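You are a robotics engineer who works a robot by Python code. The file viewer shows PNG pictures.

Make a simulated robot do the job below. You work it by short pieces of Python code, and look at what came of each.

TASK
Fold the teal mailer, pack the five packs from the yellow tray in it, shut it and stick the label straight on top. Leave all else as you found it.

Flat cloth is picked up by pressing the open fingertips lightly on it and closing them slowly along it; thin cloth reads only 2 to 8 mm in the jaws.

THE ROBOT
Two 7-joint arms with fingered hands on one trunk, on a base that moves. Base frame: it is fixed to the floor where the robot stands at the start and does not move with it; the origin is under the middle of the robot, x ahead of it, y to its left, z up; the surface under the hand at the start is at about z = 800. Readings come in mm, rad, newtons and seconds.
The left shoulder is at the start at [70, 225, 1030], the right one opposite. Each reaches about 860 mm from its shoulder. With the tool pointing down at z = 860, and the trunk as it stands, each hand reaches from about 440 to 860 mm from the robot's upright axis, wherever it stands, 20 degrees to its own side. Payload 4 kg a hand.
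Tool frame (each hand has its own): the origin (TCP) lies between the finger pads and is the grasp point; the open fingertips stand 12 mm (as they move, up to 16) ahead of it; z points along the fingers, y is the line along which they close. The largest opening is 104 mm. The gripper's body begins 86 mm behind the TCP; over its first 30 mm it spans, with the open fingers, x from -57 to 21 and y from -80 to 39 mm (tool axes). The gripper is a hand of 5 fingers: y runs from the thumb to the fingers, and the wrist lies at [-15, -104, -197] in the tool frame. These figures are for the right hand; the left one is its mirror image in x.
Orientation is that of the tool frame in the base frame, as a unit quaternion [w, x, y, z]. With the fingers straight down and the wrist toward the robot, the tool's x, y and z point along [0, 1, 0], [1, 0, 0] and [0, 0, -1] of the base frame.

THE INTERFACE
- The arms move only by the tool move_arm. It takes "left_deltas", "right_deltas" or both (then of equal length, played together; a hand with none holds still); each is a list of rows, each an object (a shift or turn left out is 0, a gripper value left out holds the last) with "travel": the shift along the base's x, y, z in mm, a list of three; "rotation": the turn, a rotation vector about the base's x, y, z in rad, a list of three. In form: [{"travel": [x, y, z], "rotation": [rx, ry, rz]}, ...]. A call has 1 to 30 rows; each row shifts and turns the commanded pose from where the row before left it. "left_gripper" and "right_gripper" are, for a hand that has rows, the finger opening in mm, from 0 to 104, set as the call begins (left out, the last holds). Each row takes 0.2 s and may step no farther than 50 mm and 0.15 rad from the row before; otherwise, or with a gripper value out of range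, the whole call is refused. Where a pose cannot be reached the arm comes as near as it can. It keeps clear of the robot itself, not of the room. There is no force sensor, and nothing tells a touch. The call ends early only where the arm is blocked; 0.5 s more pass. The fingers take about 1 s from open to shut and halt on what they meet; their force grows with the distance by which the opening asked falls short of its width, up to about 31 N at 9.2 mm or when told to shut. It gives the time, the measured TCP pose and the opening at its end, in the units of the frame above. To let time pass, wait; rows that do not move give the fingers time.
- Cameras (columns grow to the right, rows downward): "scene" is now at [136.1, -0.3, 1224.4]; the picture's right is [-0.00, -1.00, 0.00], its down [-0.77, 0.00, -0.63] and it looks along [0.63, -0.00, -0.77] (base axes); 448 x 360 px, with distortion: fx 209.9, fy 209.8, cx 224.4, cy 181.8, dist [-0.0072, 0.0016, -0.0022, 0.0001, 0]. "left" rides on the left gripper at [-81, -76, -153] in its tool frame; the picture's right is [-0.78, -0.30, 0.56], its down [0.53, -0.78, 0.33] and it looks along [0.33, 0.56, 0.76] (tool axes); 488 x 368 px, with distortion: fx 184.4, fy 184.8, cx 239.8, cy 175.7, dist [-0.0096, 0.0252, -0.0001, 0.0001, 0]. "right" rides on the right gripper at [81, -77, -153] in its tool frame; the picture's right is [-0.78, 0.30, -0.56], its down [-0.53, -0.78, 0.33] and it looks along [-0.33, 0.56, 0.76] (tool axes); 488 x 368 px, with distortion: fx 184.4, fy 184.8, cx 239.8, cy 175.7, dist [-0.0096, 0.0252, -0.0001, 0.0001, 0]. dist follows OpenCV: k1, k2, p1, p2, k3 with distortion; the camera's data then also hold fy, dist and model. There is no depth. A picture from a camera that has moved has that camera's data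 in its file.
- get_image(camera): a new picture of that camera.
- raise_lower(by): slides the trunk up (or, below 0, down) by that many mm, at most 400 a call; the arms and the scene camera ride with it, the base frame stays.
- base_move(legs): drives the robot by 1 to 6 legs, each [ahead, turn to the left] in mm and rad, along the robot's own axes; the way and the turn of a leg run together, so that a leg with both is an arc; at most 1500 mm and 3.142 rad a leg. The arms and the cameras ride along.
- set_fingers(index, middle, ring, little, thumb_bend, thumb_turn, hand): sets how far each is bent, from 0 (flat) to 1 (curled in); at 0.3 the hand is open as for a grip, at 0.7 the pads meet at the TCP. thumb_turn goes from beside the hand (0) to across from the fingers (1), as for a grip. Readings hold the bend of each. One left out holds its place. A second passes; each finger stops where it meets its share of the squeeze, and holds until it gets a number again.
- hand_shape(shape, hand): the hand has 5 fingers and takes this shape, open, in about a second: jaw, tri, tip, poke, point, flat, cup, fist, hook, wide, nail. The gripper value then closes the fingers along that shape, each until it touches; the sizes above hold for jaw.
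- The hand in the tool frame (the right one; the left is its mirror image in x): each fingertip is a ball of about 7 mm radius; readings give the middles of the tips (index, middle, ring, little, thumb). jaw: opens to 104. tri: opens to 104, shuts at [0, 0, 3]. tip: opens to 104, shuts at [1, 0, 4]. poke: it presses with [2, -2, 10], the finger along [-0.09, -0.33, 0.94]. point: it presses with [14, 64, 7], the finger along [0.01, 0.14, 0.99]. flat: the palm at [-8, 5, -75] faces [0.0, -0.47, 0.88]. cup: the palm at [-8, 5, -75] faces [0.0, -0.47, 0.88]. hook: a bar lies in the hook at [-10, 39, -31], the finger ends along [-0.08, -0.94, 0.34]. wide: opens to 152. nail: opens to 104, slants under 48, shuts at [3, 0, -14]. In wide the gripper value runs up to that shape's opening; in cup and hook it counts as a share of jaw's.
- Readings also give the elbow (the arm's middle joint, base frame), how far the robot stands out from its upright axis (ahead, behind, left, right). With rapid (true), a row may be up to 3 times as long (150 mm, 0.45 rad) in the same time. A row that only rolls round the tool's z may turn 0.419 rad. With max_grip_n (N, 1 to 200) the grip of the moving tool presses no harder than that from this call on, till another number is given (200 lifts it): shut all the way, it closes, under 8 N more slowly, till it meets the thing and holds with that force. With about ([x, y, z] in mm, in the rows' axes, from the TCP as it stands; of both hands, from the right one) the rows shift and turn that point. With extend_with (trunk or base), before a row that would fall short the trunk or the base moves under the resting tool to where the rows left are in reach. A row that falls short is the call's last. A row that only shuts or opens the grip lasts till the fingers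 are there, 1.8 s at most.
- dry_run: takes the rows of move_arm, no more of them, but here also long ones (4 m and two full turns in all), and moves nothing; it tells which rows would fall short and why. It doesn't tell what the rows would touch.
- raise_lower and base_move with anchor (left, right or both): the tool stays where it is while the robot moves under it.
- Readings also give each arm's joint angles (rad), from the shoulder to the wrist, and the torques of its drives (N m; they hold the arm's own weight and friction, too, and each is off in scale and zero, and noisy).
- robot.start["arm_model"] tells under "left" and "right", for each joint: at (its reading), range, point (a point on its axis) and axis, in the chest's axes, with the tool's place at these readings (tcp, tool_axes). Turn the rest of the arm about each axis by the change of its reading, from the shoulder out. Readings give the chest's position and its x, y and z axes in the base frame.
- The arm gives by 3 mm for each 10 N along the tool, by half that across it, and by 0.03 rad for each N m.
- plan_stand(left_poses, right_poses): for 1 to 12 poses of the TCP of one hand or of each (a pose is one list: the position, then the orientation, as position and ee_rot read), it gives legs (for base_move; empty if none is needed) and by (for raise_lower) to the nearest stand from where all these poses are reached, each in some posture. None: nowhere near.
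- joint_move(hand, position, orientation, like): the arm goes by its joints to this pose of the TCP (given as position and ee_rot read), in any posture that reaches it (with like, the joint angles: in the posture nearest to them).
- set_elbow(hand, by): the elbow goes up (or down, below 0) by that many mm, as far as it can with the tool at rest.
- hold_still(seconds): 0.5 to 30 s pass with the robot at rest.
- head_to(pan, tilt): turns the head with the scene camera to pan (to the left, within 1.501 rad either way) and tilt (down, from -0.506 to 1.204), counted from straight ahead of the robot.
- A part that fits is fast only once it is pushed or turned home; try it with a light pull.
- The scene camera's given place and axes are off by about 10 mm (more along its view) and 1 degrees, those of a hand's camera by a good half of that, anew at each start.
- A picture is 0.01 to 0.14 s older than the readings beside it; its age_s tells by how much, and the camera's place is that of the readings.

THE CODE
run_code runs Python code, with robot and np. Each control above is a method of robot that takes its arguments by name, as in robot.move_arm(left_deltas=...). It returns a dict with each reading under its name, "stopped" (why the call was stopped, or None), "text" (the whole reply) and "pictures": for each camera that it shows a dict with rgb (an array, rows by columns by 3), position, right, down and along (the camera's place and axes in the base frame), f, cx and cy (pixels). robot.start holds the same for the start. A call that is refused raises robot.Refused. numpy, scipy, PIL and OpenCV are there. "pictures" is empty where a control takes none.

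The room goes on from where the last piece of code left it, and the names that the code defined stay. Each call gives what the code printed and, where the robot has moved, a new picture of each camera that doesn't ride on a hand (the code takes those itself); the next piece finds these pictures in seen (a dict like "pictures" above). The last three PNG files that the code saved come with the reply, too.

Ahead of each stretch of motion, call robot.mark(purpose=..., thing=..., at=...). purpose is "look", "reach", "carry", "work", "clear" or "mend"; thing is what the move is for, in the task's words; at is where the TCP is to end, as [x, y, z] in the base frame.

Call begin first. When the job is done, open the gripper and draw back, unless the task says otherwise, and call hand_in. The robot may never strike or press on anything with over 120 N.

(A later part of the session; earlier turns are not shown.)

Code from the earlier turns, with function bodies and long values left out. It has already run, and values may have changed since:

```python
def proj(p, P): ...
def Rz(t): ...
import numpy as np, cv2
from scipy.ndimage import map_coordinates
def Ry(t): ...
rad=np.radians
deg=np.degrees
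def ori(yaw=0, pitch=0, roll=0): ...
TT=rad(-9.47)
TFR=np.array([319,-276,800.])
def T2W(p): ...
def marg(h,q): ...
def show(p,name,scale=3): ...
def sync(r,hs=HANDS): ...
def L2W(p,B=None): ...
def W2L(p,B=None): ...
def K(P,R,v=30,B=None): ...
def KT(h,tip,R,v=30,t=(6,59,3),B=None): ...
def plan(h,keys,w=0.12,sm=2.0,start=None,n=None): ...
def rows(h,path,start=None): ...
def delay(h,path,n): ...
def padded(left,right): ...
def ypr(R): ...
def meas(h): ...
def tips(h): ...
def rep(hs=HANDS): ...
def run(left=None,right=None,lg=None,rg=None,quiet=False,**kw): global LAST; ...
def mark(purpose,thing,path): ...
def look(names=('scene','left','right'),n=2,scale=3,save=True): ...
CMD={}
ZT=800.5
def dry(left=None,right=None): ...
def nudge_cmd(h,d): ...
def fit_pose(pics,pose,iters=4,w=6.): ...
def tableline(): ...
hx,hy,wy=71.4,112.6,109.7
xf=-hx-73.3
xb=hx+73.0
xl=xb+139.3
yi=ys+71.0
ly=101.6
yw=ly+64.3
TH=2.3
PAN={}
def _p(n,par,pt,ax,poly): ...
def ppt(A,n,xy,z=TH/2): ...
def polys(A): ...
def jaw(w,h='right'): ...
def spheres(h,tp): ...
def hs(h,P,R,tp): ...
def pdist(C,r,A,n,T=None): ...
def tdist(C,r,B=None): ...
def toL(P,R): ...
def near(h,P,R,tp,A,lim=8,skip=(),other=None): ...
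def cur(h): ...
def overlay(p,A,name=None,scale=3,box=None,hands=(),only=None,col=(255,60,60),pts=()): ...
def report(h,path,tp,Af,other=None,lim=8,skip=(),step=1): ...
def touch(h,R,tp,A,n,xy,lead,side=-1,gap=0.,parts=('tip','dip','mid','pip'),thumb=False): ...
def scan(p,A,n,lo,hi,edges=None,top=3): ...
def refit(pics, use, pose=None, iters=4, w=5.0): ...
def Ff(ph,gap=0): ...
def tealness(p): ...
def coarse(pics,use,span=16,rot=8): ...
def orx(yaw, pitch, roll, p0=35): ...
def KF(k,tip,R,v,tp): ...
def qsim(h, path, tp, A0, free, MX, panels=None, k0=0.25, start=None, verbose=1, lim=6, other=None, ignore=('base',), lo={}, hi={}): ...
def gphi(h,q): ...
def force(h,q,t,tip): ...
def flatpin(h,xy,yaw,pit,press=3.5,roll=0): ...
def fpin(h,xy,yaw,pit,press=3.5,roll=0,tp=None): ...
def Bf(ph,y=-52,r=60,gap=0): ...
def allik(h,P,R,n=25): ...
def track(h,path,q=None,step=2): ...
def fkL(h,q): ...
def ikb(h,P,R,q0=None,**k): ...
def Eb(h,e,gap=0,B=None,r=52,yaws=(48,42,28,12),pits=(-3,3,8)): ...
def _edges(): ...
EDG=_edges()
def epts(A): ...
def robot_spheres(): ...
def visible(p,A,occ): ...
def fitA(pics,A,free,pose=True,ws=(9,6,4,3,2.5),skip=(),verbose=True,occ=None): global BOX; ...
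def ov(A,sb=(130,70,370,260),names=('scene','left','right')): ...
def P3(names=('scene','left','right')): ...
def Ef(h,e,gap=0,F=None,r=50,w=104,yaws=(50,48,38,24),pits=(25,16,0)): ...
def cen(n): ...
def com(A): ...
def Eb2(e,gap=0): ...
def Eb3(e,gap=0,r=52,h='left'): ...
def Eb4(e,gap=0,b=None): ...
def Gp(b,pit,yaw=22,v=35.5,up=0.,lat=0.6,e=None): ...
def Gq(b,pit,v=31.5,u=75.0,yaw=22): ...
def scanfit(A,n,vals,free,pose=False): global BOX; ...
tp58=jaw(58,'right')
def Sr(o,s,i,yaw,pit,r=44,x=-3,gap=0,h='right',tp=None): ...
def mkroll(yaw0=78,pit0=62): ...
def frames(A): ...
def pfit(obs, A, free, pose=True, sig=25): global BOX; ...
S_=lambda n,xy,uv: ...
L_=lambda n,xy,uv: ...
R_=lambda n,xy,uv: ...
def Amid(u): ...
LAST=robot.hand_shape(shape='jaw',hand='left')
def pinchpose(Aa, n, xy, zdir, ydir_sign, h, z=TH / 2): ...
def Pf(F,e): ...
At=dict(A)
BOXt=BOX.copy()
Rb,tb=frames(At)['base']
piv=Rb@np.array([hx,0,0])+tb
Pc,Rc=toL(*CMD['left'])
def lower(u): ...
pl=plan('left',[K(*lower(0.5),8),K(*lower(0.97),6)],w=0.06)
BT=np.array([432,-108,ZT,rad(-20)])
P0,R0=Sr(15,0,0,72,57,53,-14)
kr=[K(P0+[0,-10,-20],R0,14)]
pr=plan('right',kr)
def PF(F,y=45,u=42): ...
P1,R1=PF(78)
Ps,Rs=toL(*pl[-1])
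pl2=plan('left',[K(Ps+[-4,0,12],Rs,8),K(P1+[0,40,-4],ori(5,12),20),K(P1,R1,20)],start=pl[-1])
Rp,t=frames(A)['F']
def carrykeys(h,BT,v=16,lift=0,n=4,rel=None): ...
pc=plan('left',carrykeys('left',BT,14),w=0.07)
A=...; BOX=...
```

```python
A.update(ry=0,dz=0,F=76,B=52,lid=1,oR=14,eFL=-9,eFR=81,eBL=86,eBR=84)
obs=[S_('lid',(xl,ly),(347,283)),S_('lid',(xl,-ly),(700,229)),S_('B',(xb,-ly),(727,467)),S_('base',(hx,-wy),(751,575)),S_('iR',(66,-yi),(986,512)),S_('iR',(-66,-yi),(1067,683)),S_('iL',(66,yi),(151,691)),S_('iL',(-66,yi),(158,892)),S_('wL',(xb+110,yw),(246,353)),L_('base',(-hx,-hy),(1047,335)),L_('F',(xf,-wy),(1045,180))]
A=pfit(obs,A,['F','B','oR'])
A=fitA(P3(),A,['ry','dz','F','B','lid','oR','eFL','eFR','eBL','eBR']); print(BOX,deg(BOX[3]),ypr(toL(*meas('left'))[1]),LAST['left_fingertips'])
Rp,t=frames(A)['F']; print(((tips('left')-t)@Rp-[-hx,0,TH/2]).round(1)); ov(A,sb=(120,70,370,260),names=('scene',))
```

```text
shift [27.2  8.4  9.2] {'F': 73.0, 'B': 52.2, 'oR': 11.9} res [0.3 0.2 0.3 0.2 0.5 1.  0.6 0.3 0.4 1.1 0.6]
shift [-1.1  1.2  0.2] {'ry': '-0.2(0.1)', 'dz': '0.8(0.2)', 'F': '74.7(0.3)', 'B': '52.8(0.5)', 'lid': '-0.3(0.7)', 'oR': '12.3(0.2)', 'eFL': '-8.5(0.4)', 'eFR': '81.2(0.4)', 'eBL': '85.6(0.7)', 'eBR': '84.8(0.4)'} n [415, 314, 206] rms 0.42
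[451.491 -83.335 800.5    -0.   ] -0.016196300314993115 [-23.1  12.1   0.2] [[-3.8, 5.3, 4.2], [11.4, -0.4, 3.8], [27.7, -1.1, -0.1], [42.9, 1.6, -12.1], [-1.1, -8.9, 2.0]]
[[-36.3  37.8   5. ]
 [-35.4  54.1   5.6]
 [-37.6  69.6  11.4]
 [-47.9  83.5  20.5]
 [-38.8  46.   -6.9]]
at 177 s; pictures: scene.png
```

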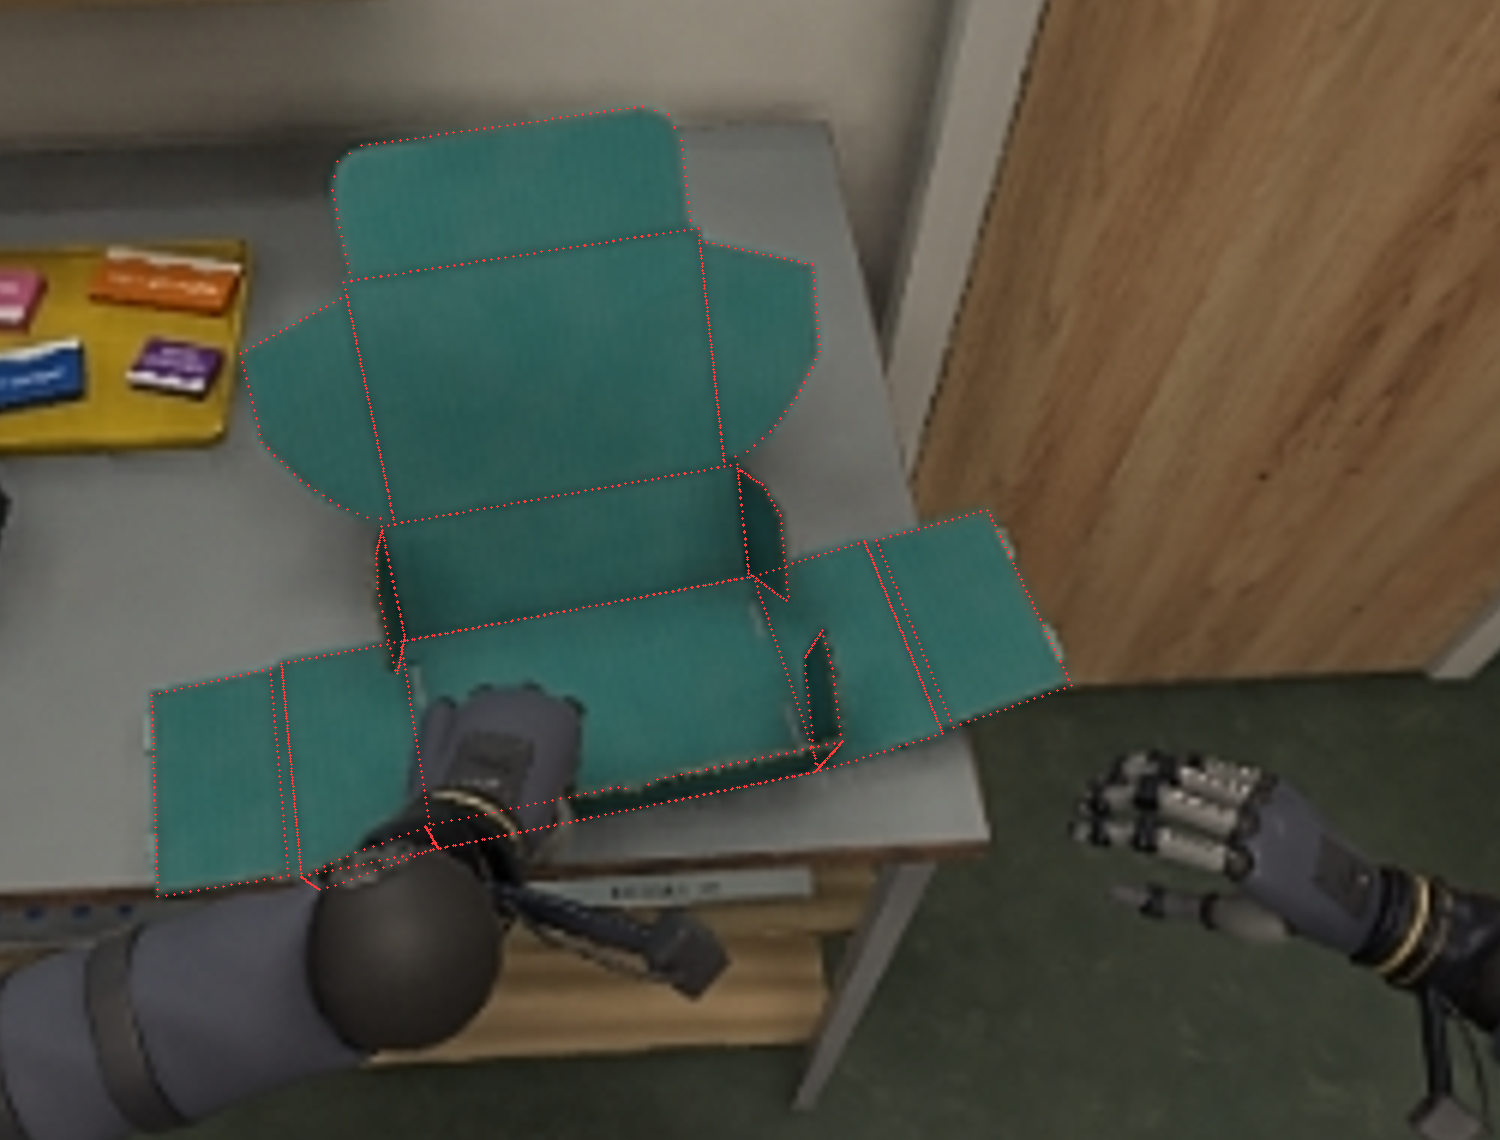

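```python
A.update(ry=0,dz=0)
BT=np.array([432,-108,ZT,rad(-21)])
pc=plan('left',carrykeys('left',BT,14),w=0.06); print(len(pc))
def refit2(A,free,dth=(0,),pivot=(0,0)):
    # try several headings about a pivot, keep the fit with most matched edge points
    global BOX
    B0=BOX.copy(); best=None
    for d in dth:
        pw=L2W((pivot[0],pivot[1],0),B0); th=B0[3]+rad(d); BOX=np.r_[pw-Rz(th)@np.array([pivot[0],pivot[1],0]),th]
        a=fitA(P3(),A,[],verbose=False,ws=(9,5,3)); s=escore(a); print(d,round(deg(BOX[3]),1),round(s,3))
        if best is None or s>best[0]: best=(s,BOX.copy())
    BOX=best[1]; return fitA(P3(),A,free)
def escore(A,pics=None):
    Q,Dd,T=epts(A); R=Rz(BOX[3]); W=Q@R.T+BOX[:3]; Dw=Dd@R.T; occ=robot_spheres(); use=np.array([e[3] is None for e in EDG]); sc=[]
    for p in (pics or P3()):
        im=np.sqrt(p['rgb'].astype(float)+6); uv=proj(p,W); t=proj(p,W+Dw)-uv; t/=np.linalg.norm(t,axis=1)[:,None]; n=np.stack([-t[:,1],t[:,0]],1); H,Wd=im.shape[:2]
        ok=visible(p,A,occ)&use&np.isfinite(uv).all(1)&(uv[:,0]>4)&(uv[:,0]<Wd-5)&(uv[:,1]>4)&(uv[:,1]<H-5)
        g=lambda G:np.stack([map_coordinates(im[...,c],[G[:,1],G[:,0]],order=1,mode='nearest') for c in range(3)],-1)
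        df=g(uv[ok]+1.5*n[ok])-g(uv[ok]-1.5*n[ok]); sc.append(np.minimum(1,np.sqrt((df**2).sum(-1)/3+3*(df[:,0]-df[:,1])**2)/2))
    return float(np.concatenate(sc).mean())
print('score now',escore(A))
if dry(pc):
    mark('carry','teal mailer, right flap over the table edge',pc)
    run(pc); BOX=BT.copy()
    look(save=False); A=refit2(A,['F','B','lid','oR','eFL','eFR','eBL','eBR'],dth=(-6,0,6),pivot=(-80,46)); ov(A,sb=(120,70,370,260)); print(BOX,near('right',*toL(*meas('right')),tp58,A,30))
```

```text
8
score now 0.9191101674351853
dry 8 rows: every row is in reach
t 179.4 stopped: None
  left at [-78.1  45.2  42.5] ypr [-44.   11.7   0. ] err [-0.6 -0.4  0.3] rot [0.003 0.003 0.004] w 0.1
    q [0.586, 0.675, -1.354, 2.053, 0.052, -0.925, 0.948] tq [12.53, 3.65, 5.82, 6.5, -0.45, 0.6, -0.09] elbow [-212.  462.  245.]
-6 -33.9 0.852
0 -31.6 0.671
6 -15.7 0.275
shift [ 0.2  0.5 -0.2] {'F': '73.0(0.2)', 'B': '51.6(0.5)', 'lid': '2.0(0.7)', 'oR': '13.2(0.4)', 'eFL': '-7.8(0.4)', 'eFR': '81.3(0.4)', 'eBL': '84.4(0.9)', 'eBR': '83.8(0.4)'} n [427, 261, 120] rms 0.43
[ 412.758 -119.771  800.5     -0.595] ['iR~pip1 8']
at 179 s; pictures: scene, scene.png, left.png, right.png
```

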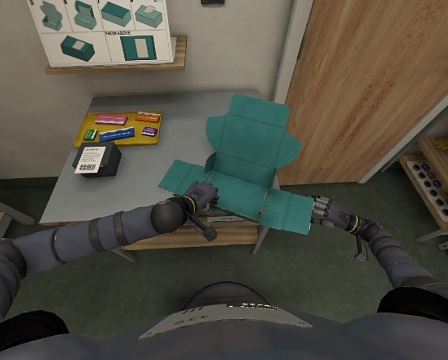

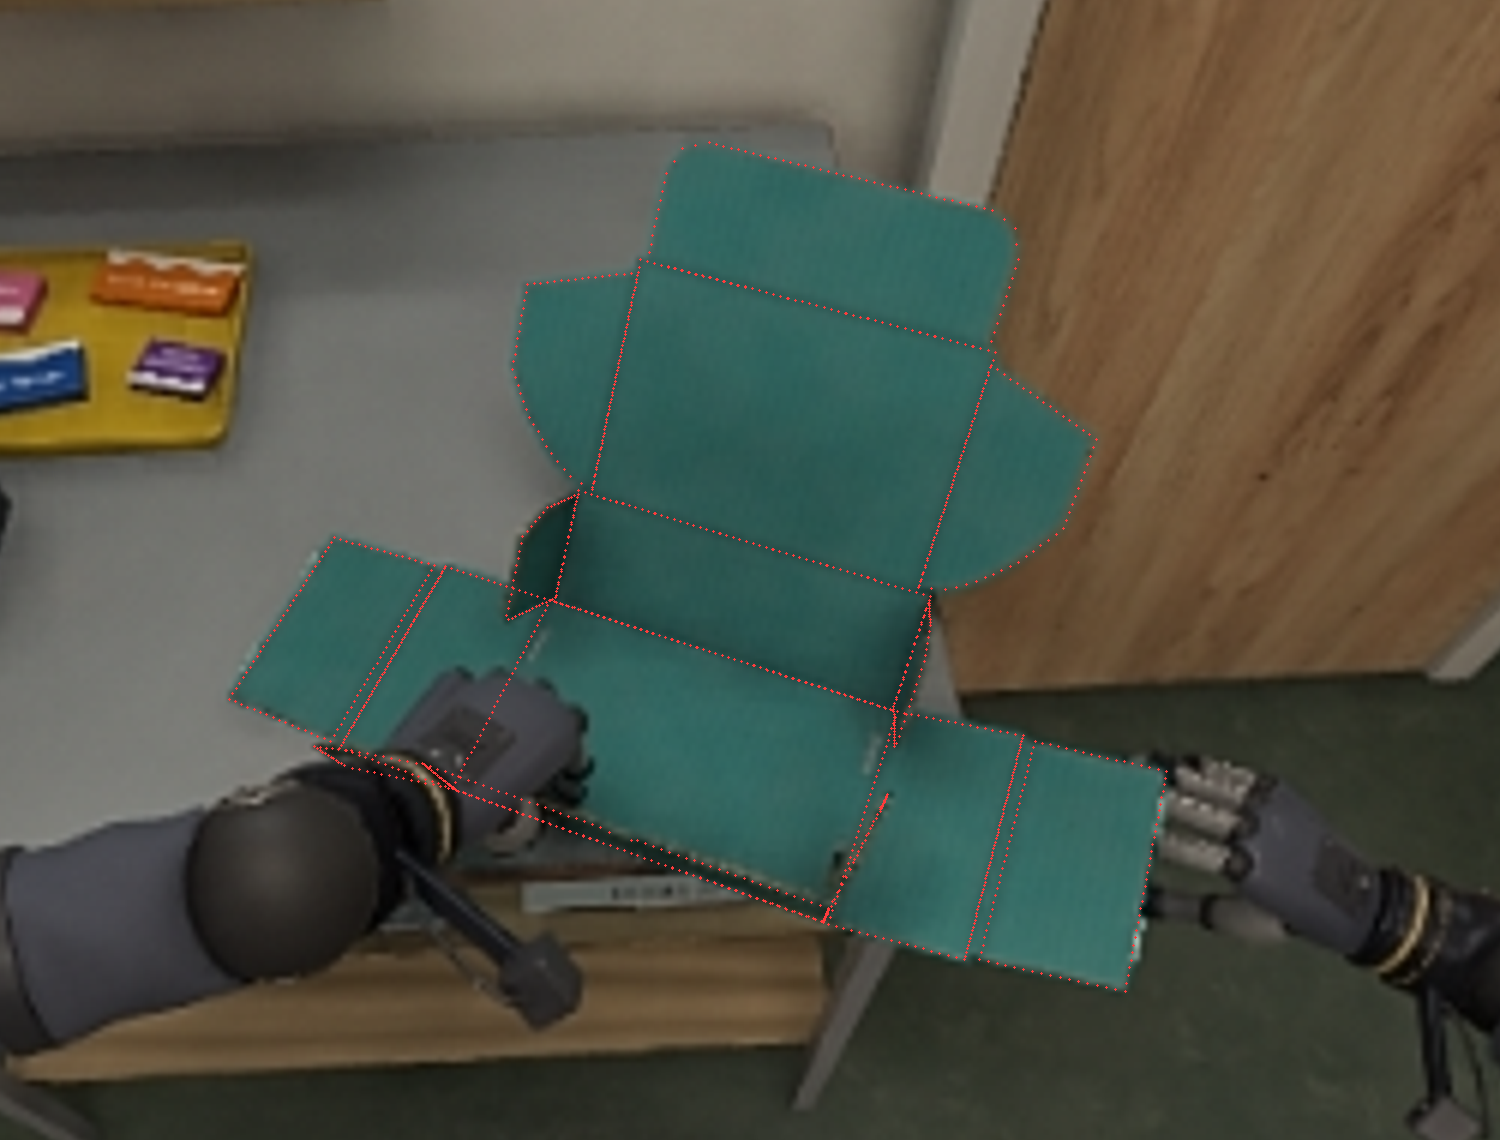

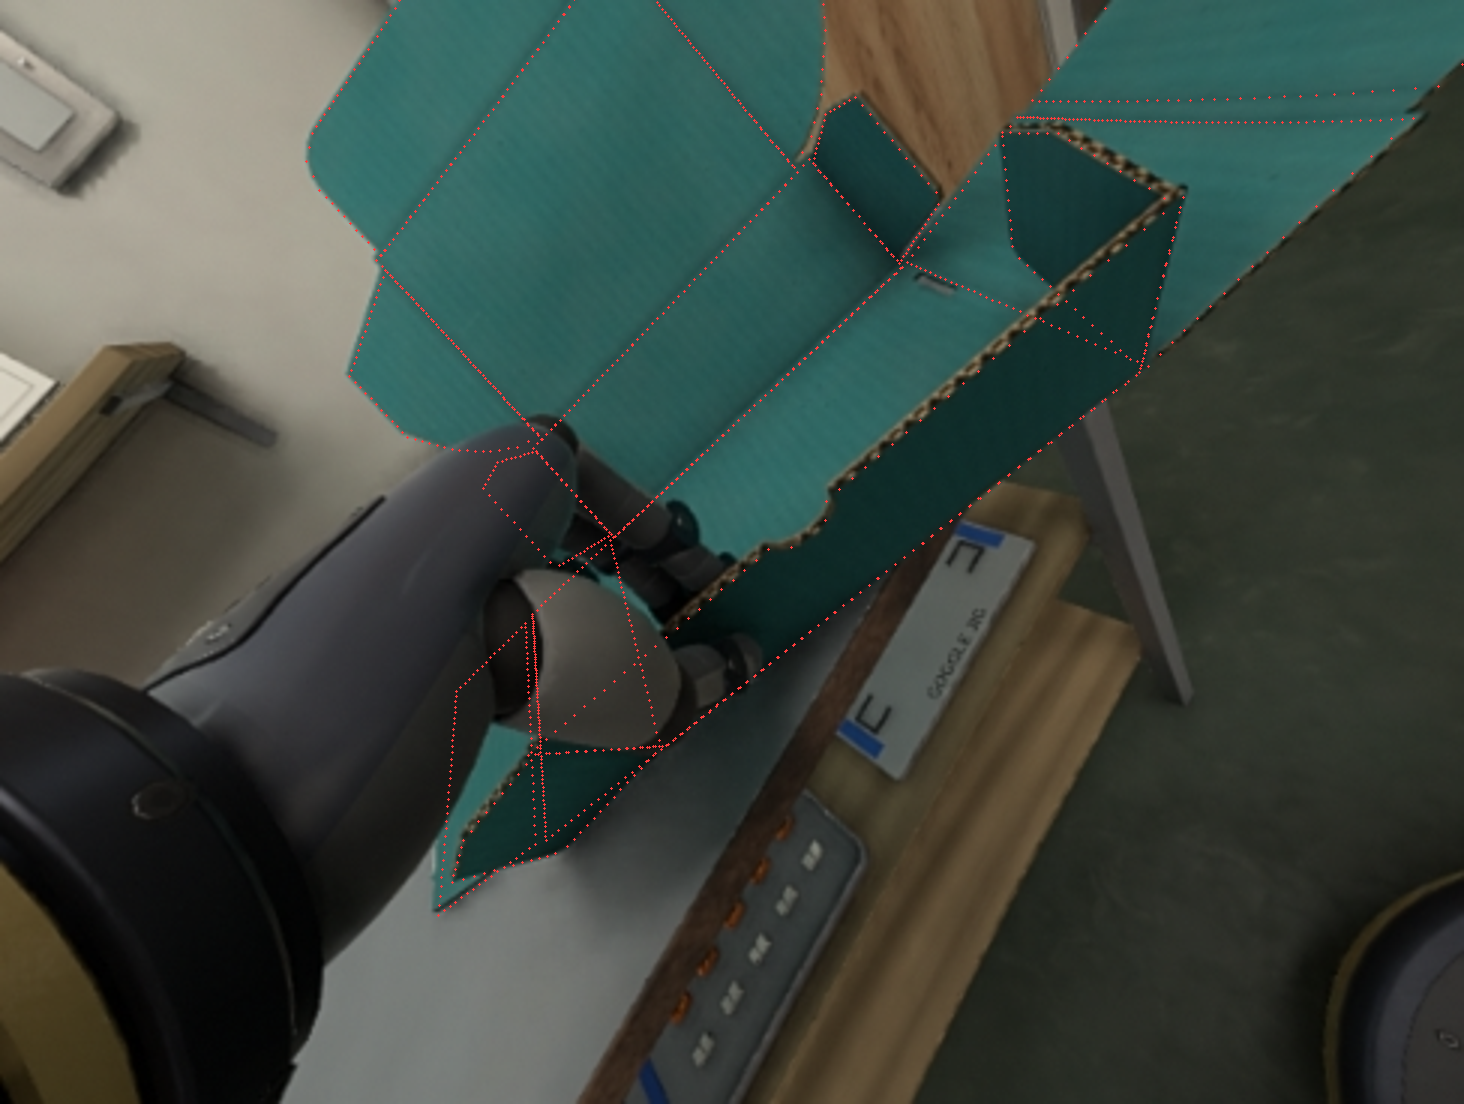

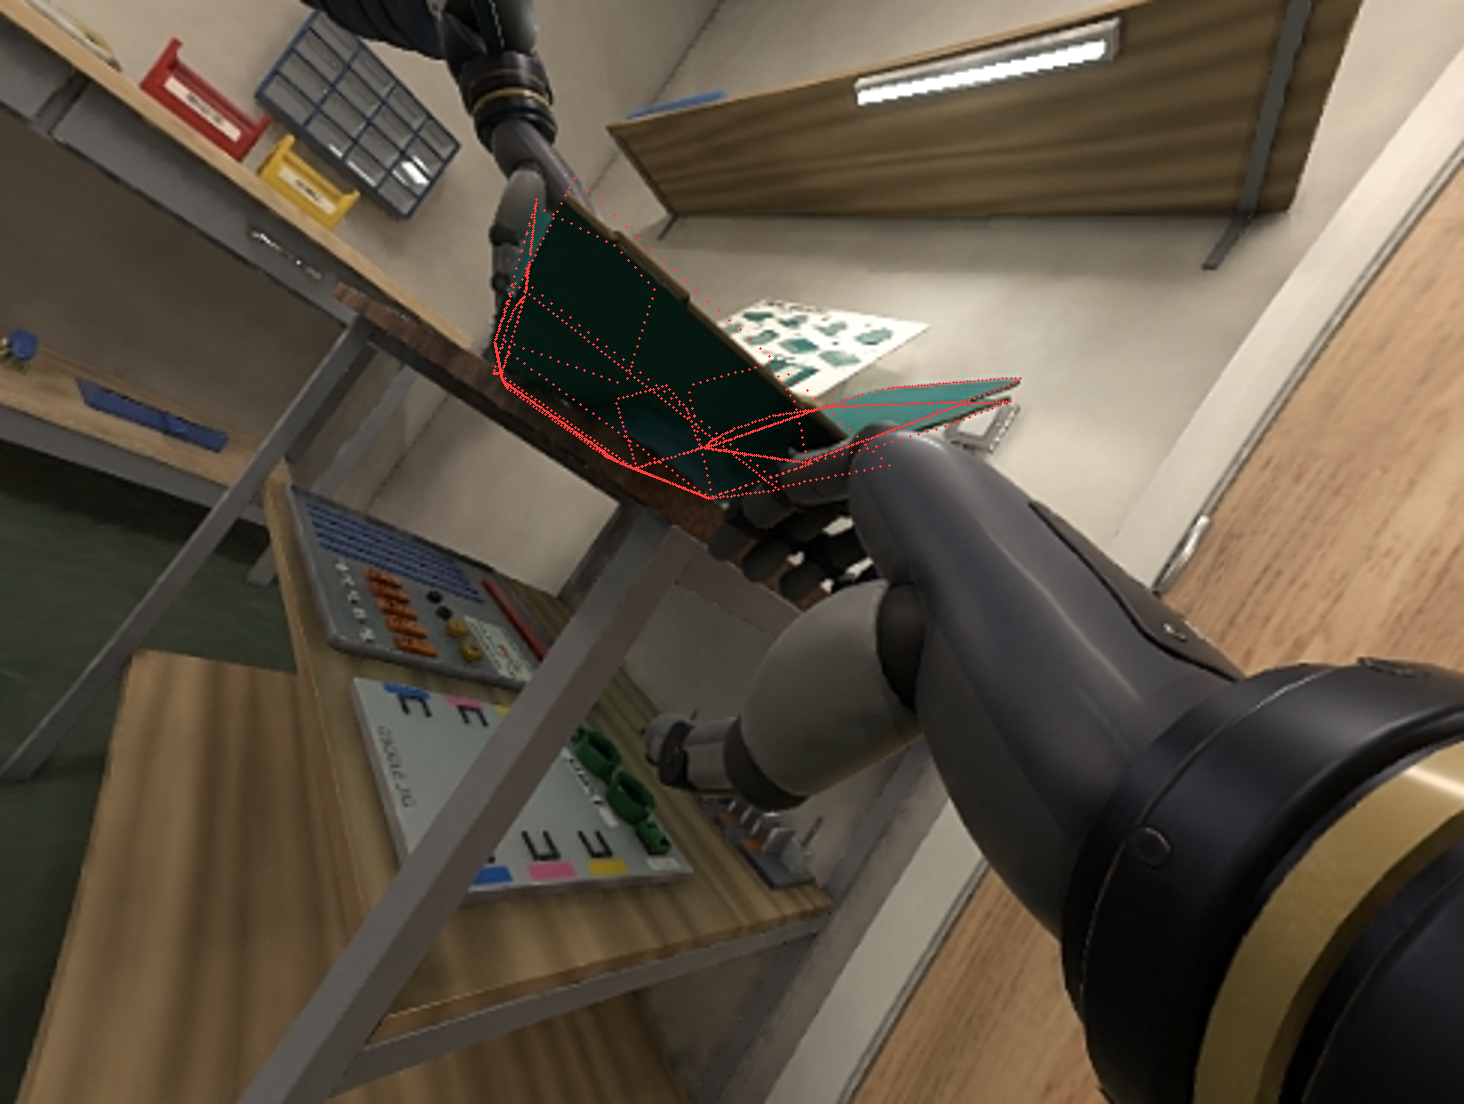

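```python
Pc,Rc=toL(*CMD['left']); print(Pc.round(1),ypr(Rc))
tx=Rz(TT-BOX[3])@np.array([1.,0,0]); y0=ypr(Rc)[0]
pc=plan('left',[K(Pc+tx*17,ori(y0+9,7),6),K(Pc+tx*17+[7,0,-0.6],ori(y0+11,2),3)],w=0.06); print(len(pc))
if dry(pc):
    run(pc); BOX=np.r_[L2W(tx*17),BOX[3]]
    look(save=False); A=refit2(dict(A,F=81),['F','B','lid','oR','eFL','eFR','eBL','eBR'],dth=(0,6,12),pivot=(-80,46)); ov(A,sb=(120,70,370,260),names=('scene','left')); print(BOX,deg(BOX[3]),near('right',*toL(*meas('right')),tp58,A,30))
    print('table coords',((BOX[:3]-TFR)@Rz(TT)).round())
```

```text
[-78.1  46.3  42.2] [-10.2  12.    0. ]
8
dry 8 rows: every row is in reach
t 181.3 stopped: None
  left at [-57.1  51.8  41.5] ypr [0.5 1.7 0.1] err [-1.5 -1.6 -0.1] rot [ 0.002  0.004 -0.005] w 0.1
    q [0.653, 0.538, -1.297, 1.96, 0.227, -1.199, 0.963] tq [14.05, 1.87, 6.4, 4.14, -0.6, 0.04, -0.13] elbow [-382.  292.  236.]
0 -31.2 0.837
6 -31.4 0.84
12 -30.8 0.833
shift [ 0.3 -0.3 -0.1] {'F': '80.9(0.2)', 'B': '53.7(0.6)', 'lid': '-0.8(0.9)', 'oR': '13.1(0.4)', 'eFL': '-8.6(0.4)', 'eFR': '81.9(0.4)', 'eBL': '84.3(0.8)', 'eBR': '84.6(0.4)'} n [396, 218, 152] rms 0.39
[ 433.506 -119.267  800.5     -0.549] -31.46854645184483 ['iR~pip1 12']
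table coords [ 87. 173.   0.]
at 181 s; pictures: scene, scene.png, left.png
```

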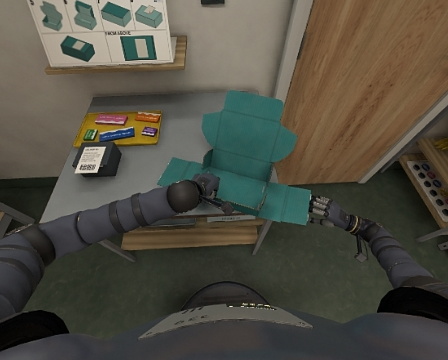

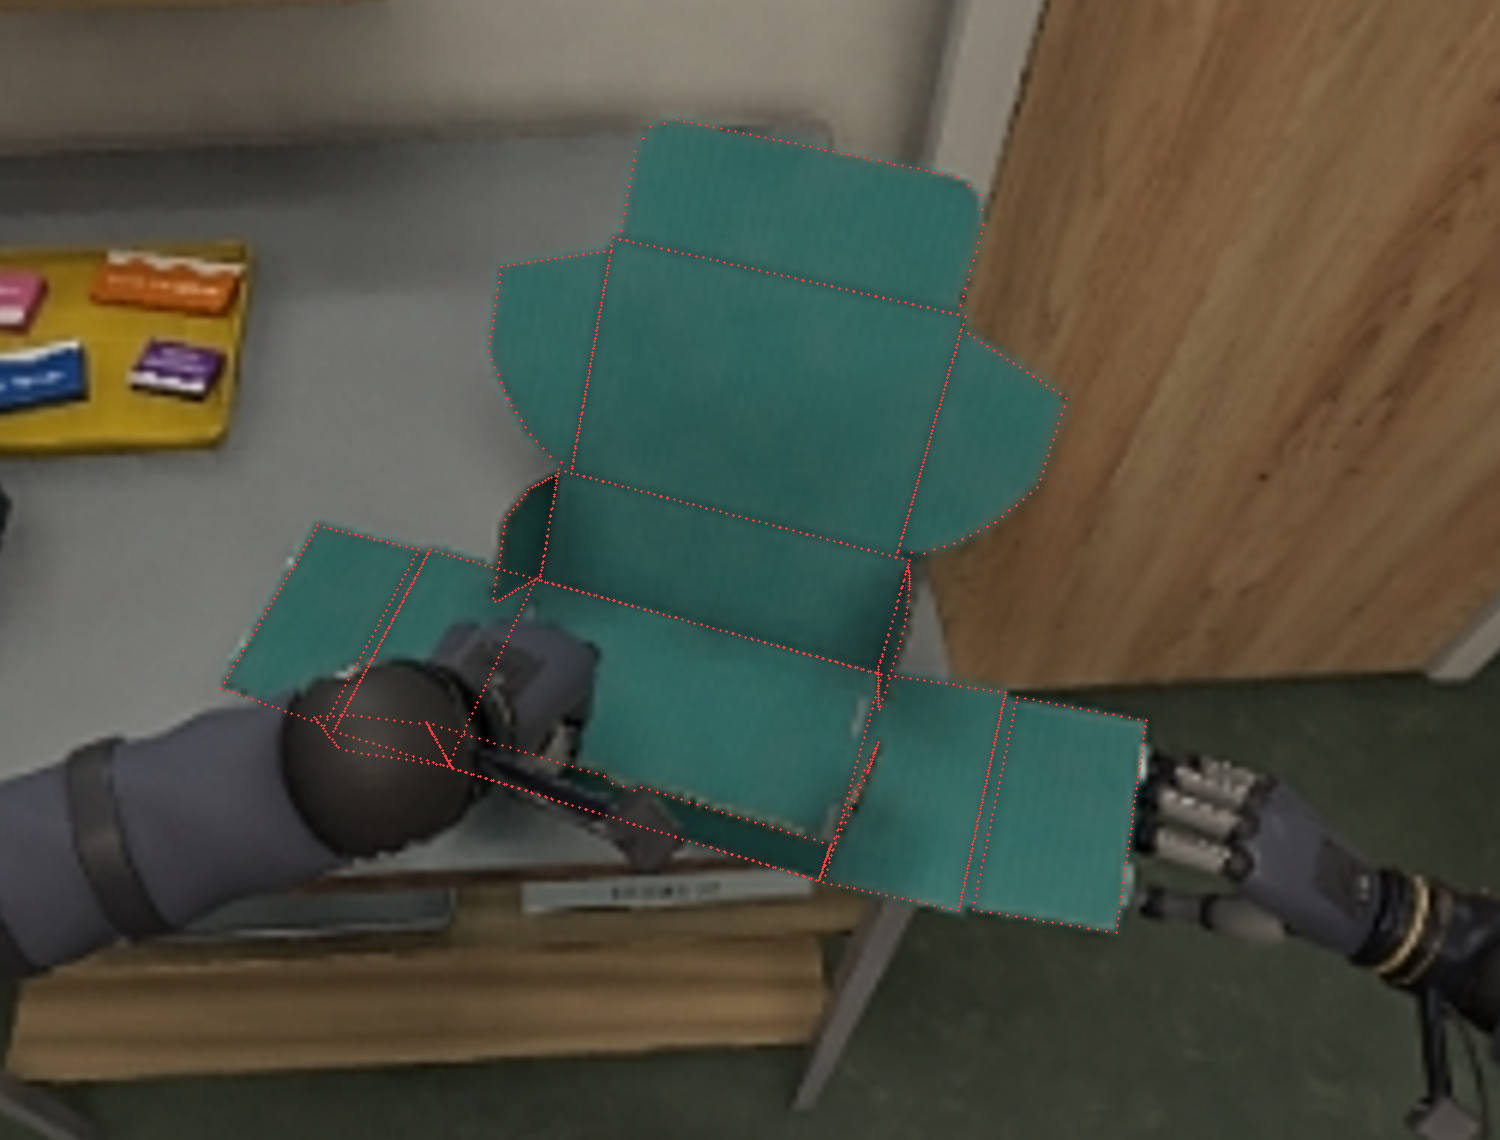

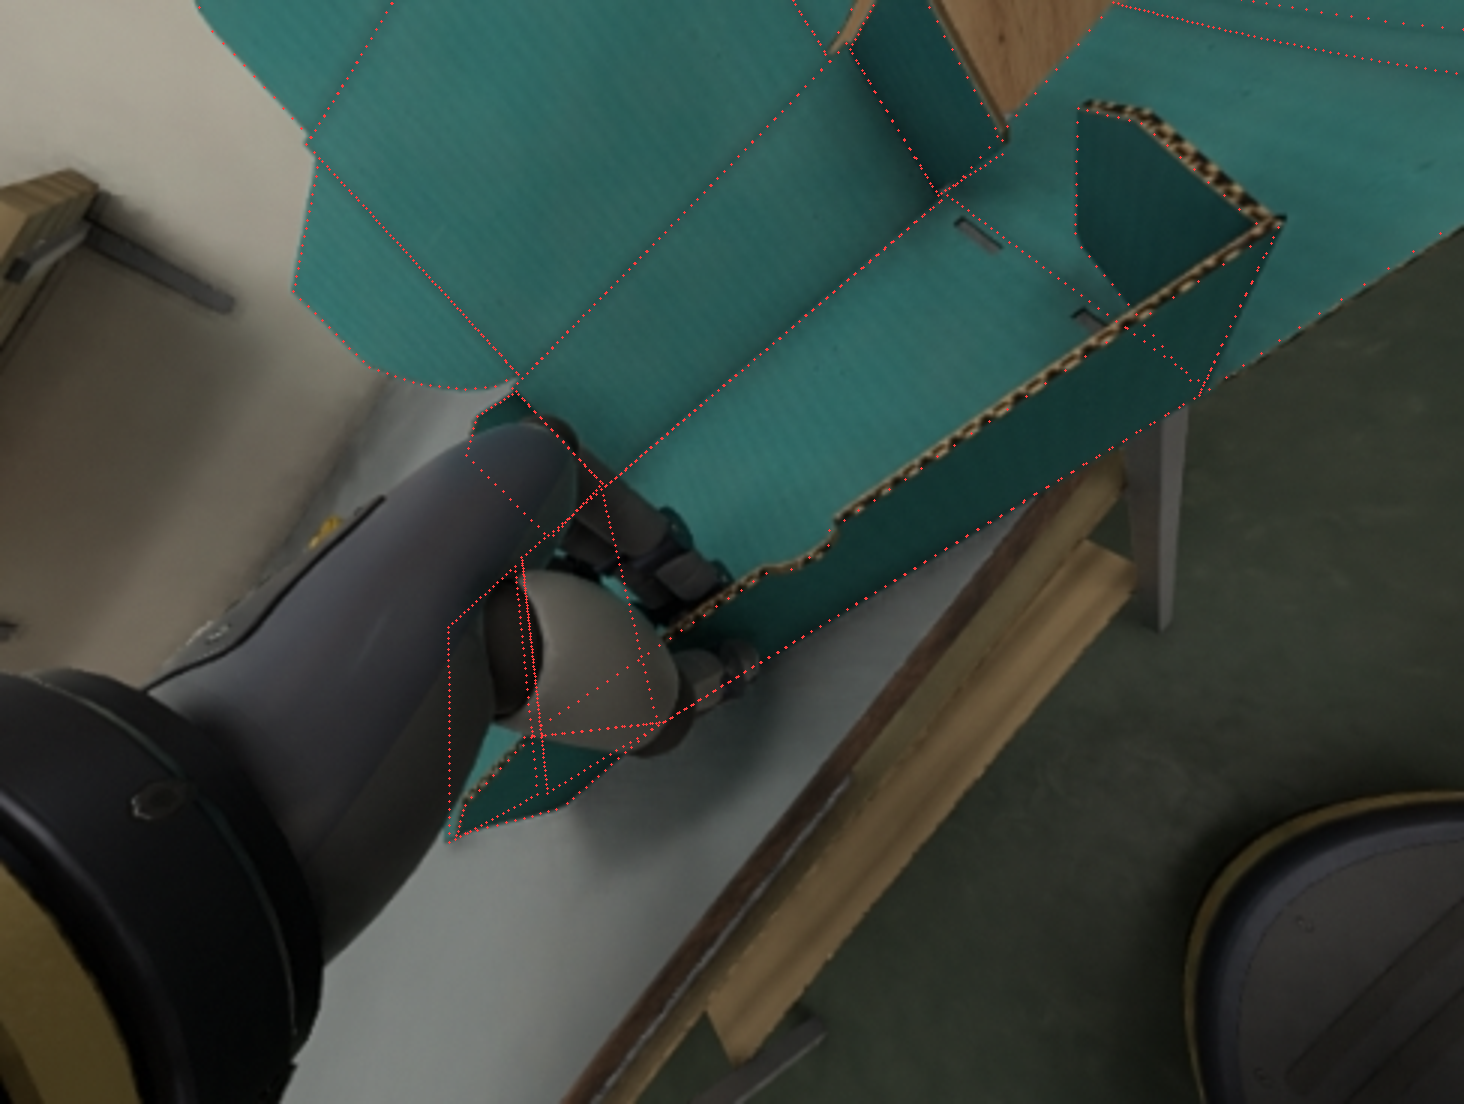

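```python
def Pb(b,e,lean,dy=0,u=36,v=56,press=0,h='left'):
    sg=1 if h=='left' else -1; n='eB'+('L' if sg>0 else 'R')
    X=ppt(dict(A,B=b,**{n:e}),n,(hx+u,sg*(wy+v))); R=Rz(rad(sg*(e-90+dy)))@Ry(-rad(lean))@ori(-sg*90)
    return X-R@np.array([0,-2.5,3.])-[0,0,press],R
P0,R0=Pb(A['B'],A['eBL'],10,dy=8); print(P0.round(),ypr(R0))
Pc,Rc=toL(*CMD['left']); tp44=jaw(44,'left')
ka=[K(Pc+[0,0,50],ori(-12,1),20),K((-25,80,112),ori(-48,0),30),K(P0-R0[:,2]*44,R0,30),K(P0,R0,14)]
pa=delay('left',plan('left',ka,w=0.14),1); Af=dict(A,F=77)
for i,(P,R) in enumerate(pa):
    o=near('left',*toL(P,R),tp44,Af,12)
    if o: print(i,W2L(P).round(),o)
SB=[(60,85,15,7),(68,88,21,6),(76,94,27,4),(84,101,33,2),(91,107,38,0)]
pb=plan('left',[K(*Pb(*k),6) for k in SB]+[K(*Pb(*SB[-1],press=3.5),2)],start=pa[-1],w=0.08); print(len(pa),len(pb))
for k in SB: print(k,Pb(*k)[0].round(),near('left',*Pb(*k),jaw(2,'left'),dict(Af,B=k[0],eBL=k[1]),25,('eBL',)))
dry(pa+pb); q=track('left',pa+pb,step=4)
```

```text
[ 47. 113.  66.] [-87.7  -0.   10. ]
0 [-71.  45.  42.] ['F~tip4 11']
1 [-71.  45.  47.] ['F~tip4 10']
2 [-71.  45.  61.] ['F~tip4 7']
3 [-70.  45.  79.] ['F~tip4 3']
4 [-66.  48.  91.] ['F~tip4 8']
19 12
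(60, 85, 15, 7) [ 40. 112.  63.] []
(68, 88, 21, 6) [ 32. 109.  58.] []
(76, 94, 27, 4) [ 25. 103.  52.] ['B~tip3 24', 'lid~tip3 24', 'wL~tip3 25']
(84, 101, 33, 2) [19. 96. 45.] ['B~tip3 21', 'lid~tip3 21', 'wL~tip3 23']
(91, 107, 38, 0) [16. 90. 39.] ['base~tip0 22', 'B~tip3 18', 'lid~tip3 18', 'wL~tip3 22', 'TABLE~tip0 25']
dry 31 rows: every row is in reach
0 [ 0.64  0.54 -1.28  1.95  0.22 -1.19  0.95] 0.0 0.56 [-387.  295.  234.]
4 [ 0.76  0.6  -1.25  2.01  0.51 -1.14  0.68] 0.0 0.5 [-375.  320.  266.]
8 [ 0.97  0.63 -1.27  1.75  1.18 -0.94 -0.16] 0.0 0.76 [-347.  339.  313.]
12 [ 1.01  0.49 -1.18  1.38  1.56 -1.1  -1.05] 0.0 0.89 [-308.  312.  314.]
16 [ 1.    0.35 -1.12  1.1   1.61 -1.21 -1.46] 0.0 0.75 [-282.  278.  303.]
20 [ 0.93  0.38 -1.08  1.16  1.55 -1.15 -1.49] 0.0 0.78 [-297.  281.  287.]
24 [ 0.75  0.52 -1.05  1.49  1.31 -0.86 -1.35] 0.0 0.92 [-359.  302.  256.]
28 [ 0.58  0.54 -1.03  1.64  0.89 -0.65 -1.07] 0.0 0.87 [-397.  293.  228.]
at 181 s; pictures: scene
```

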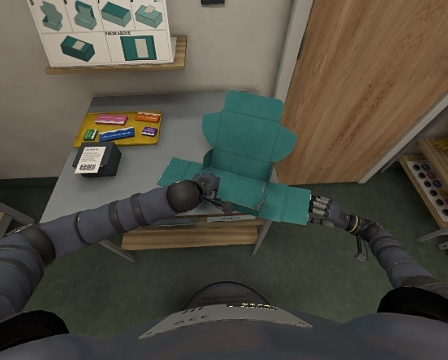

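```python
ka=[K(Pc+[-10,0,52],ori(-10,1),20),K((-25,80,114),ori(-48,0),30),K(P0-R0[:,2]*44,R0,30),K(P0,R0,14)]
pa=delay('left',plan('left',ka,w=0.14),1)
if dry(pa):
    mark('reach','left back ear of the teal mailer',pa)
    run(pa,lg=44)
    look(save=False); A=fitA(P3(),dict(A,F=77),['F','B','lid','oR','eFL','eFR','eBL','eBR']); ov(A,sb=(120,70,370,260),names=('scene','left'))
    Rp,t=frames(A)['eBL']; print(((tips('left')-t)@Rp-[hx,wy,TH/2]).round(1))
```

```text
dry 19 rows: every row is in reach
t 186.8 stopped: None
  left at [ 46.6 112.5  65.3] ypr [-87.3   0.2  10.1] err [-0.7 -0.3 -0.8] rot [-0.004 -0.002  0.005] w 42.6
    q [1.058, 0.365, -1.276, 1.072, 1.731, -1.119, -1.494] tq [23.27, -0.65, 7.21, 3.4, 0.42, 0.29, -0.14] elbow [-277.  284.  313.]
shift [1.5 0.2 0. ] {'F': '75.0(0.2)', 'B': '57.1(0.5)', 'lid': '-5.3(0.6)', 'oR': '12.0(0.2)', 'eFL': '-7.6(0.5)', 'eFR': '77.7(0.7)', 'eBL': '83.4(0.4)', 'eBR': '86.0(0.8)'} n [443, 300, 164] rms 0.42
[[ 33.4  53.9  33.4]
 [ 45.   41.9  30.9]
 [ 58.8  33.2  30.3]
 [ 78.6  28.5  30.8]
 [ 37.   59.  -26.4]]
at 187 s; pictures: scene, scene.png, left.png
```

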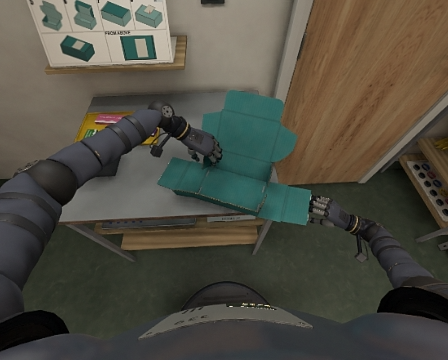

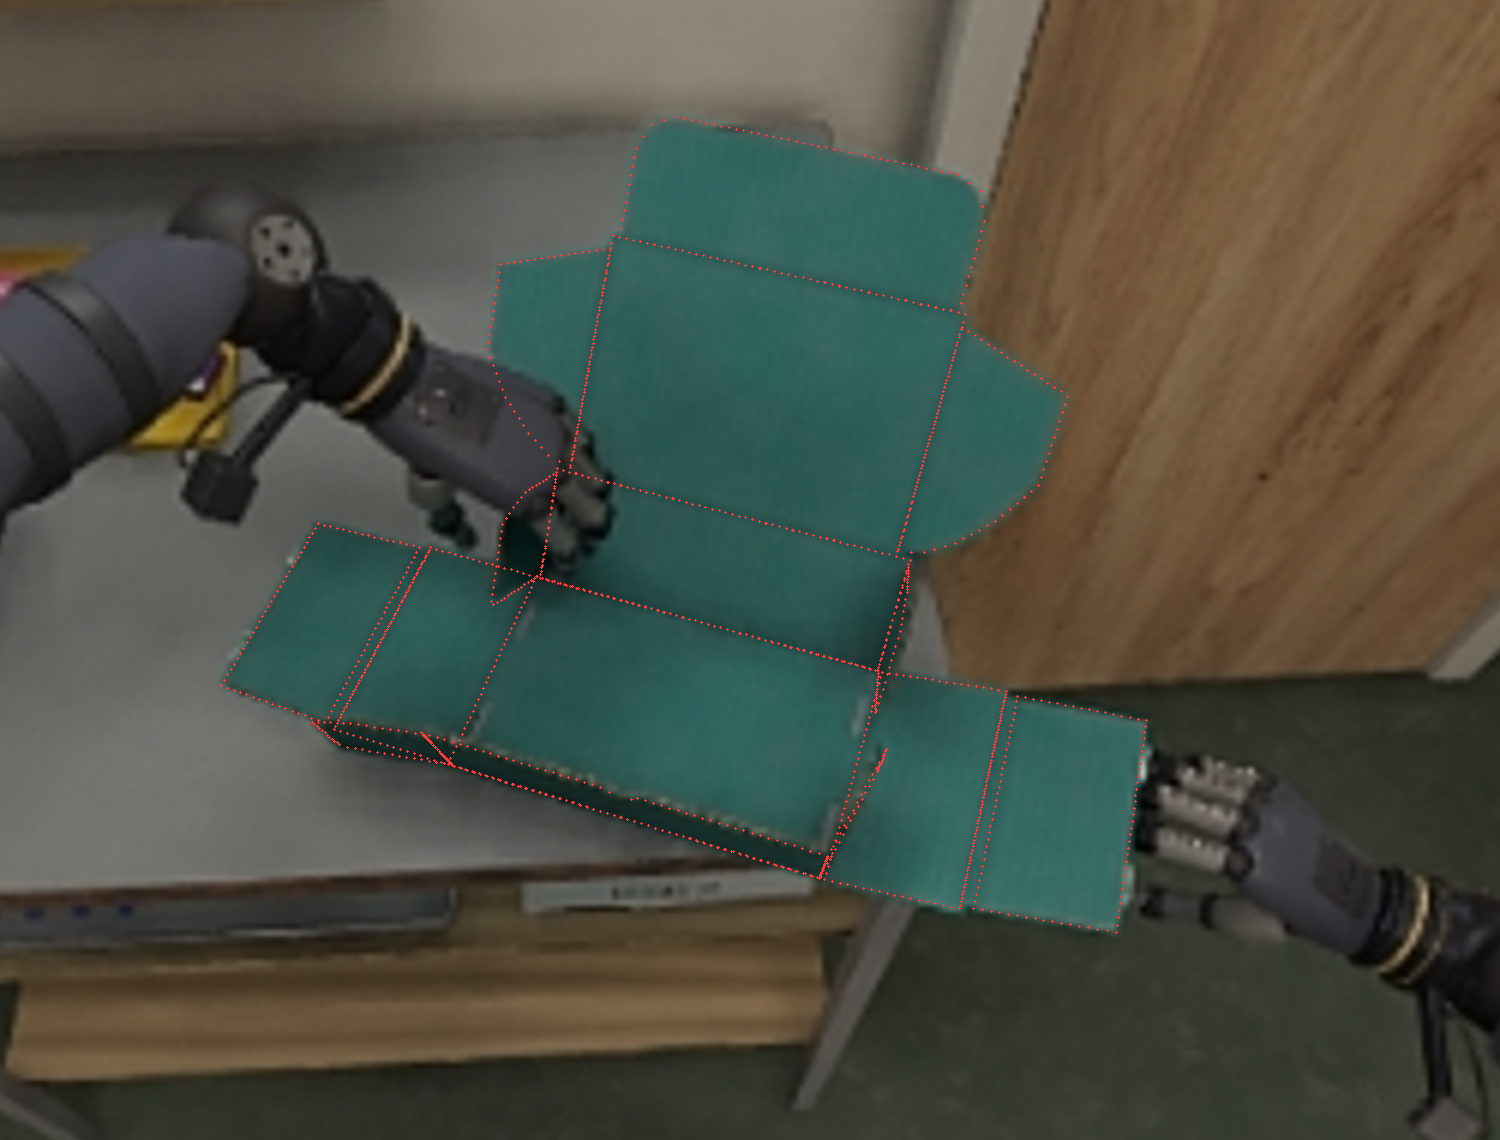

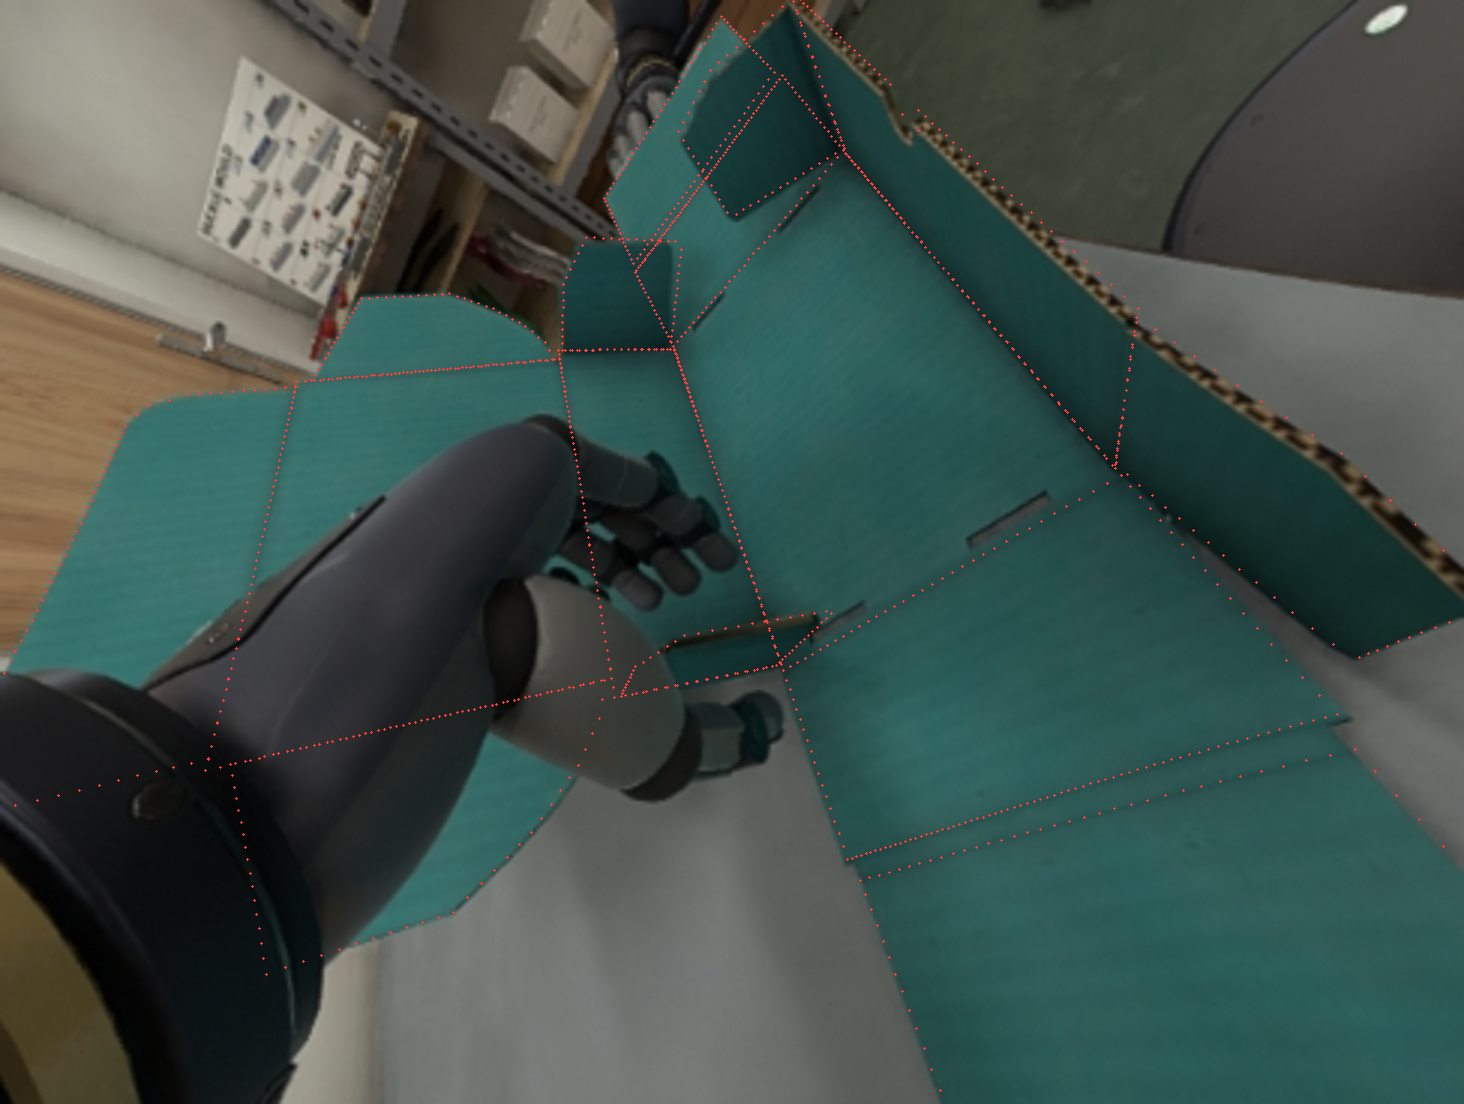

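```python
run([CMD['left']],lg=0,max_grip_n=25); print(LAST['left_fingertips'])
look(save=False); B0=BOX.copy(); A=fitA(P3(),dict(A,B=54,lid=-1),['F','B','lid','oR','eBL']); print(escore(A))
Rp,t=frames(A)['eBL']; Q=((tips('left')-t)@Rp-[hx,wy,TH/2]); print(Q.round(1))
Pc,Rc=toL(*CMD['left']); Xc=(Pc+Rc@np.array([0,-2.5,3.])-t)@Rp-[hx,wy,TH/2]; print(Xc.round(1))
if np.linalg.norm(BOX[:2]-B0[:2])<6 and escore(A)>0.8:
    uu,vv=Xc[0],Xc[1]
    pb=plan('left',[K(*Pb(*k,u=uu,v=vv,press=0.8),6) for k in SB]+[K(*Pb(*SB[-1],u=uu,v=vv,press=3.2),2)],w=0.08)
    if dry(pb):
        mark('work','back wall of the teal mailer, by its left ear',pb)
        run(pb); look(save=False); A=fitA(P3(),dict(A,B=90,eBL=105),['F','B','lid','oR','eFR','eBL','eBR']); print(escore(A),LAST['left_fingertips']); ov(A,sb=(120,70,370,260))
        Rp,t=frames(A)['eBL']; print(((tips('left')-t)@Rp-[hx,wy,TH/2]).round(1))
```

```text
t 189.1 stopped: None
  left at [ 45.3 112.3  65.3] ypr [-87.4   0.2  10.1] err [-0.6 -0.2 -0.8] rot [-0.004 -0.002  0.005] w 0.2
    q [1.058, 0.365, -1.276, 1.07, 1.733, -1.119, -1.494] tq [23.62, 0.19, 7.4, 3.61, 0.44, 0.3, -0.11] elbow [-278.  284.  313.]
[[-5.7, 3.0, 3.9], [11.2, 2.7, 2.2], [26.9, 0.8, 0.2], [43.5, 2.9, -12.4], [-0.8, -8.7, 1.7]]
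shift [10.8  6.2  5.6] {'F': '75.1(0.2)', 'B': '56.1(0.5)', 'lid': '-3.5(0.7)', 'oR': '11.9(0.2)', 'eBL': '92.3(0.6)'} n [432, 284, 172] rms 0.44
0.8577253793536145
[[31.5 59.8  7.8]
 [44.5 48.9  8.8]
 [56.9 38.9  8.1]
 [77.4 35.9 11. ]
 [36.8 56.8 -3.6]]
[37.3 55.8  2.6]
at 189 s; pictures: scene
```

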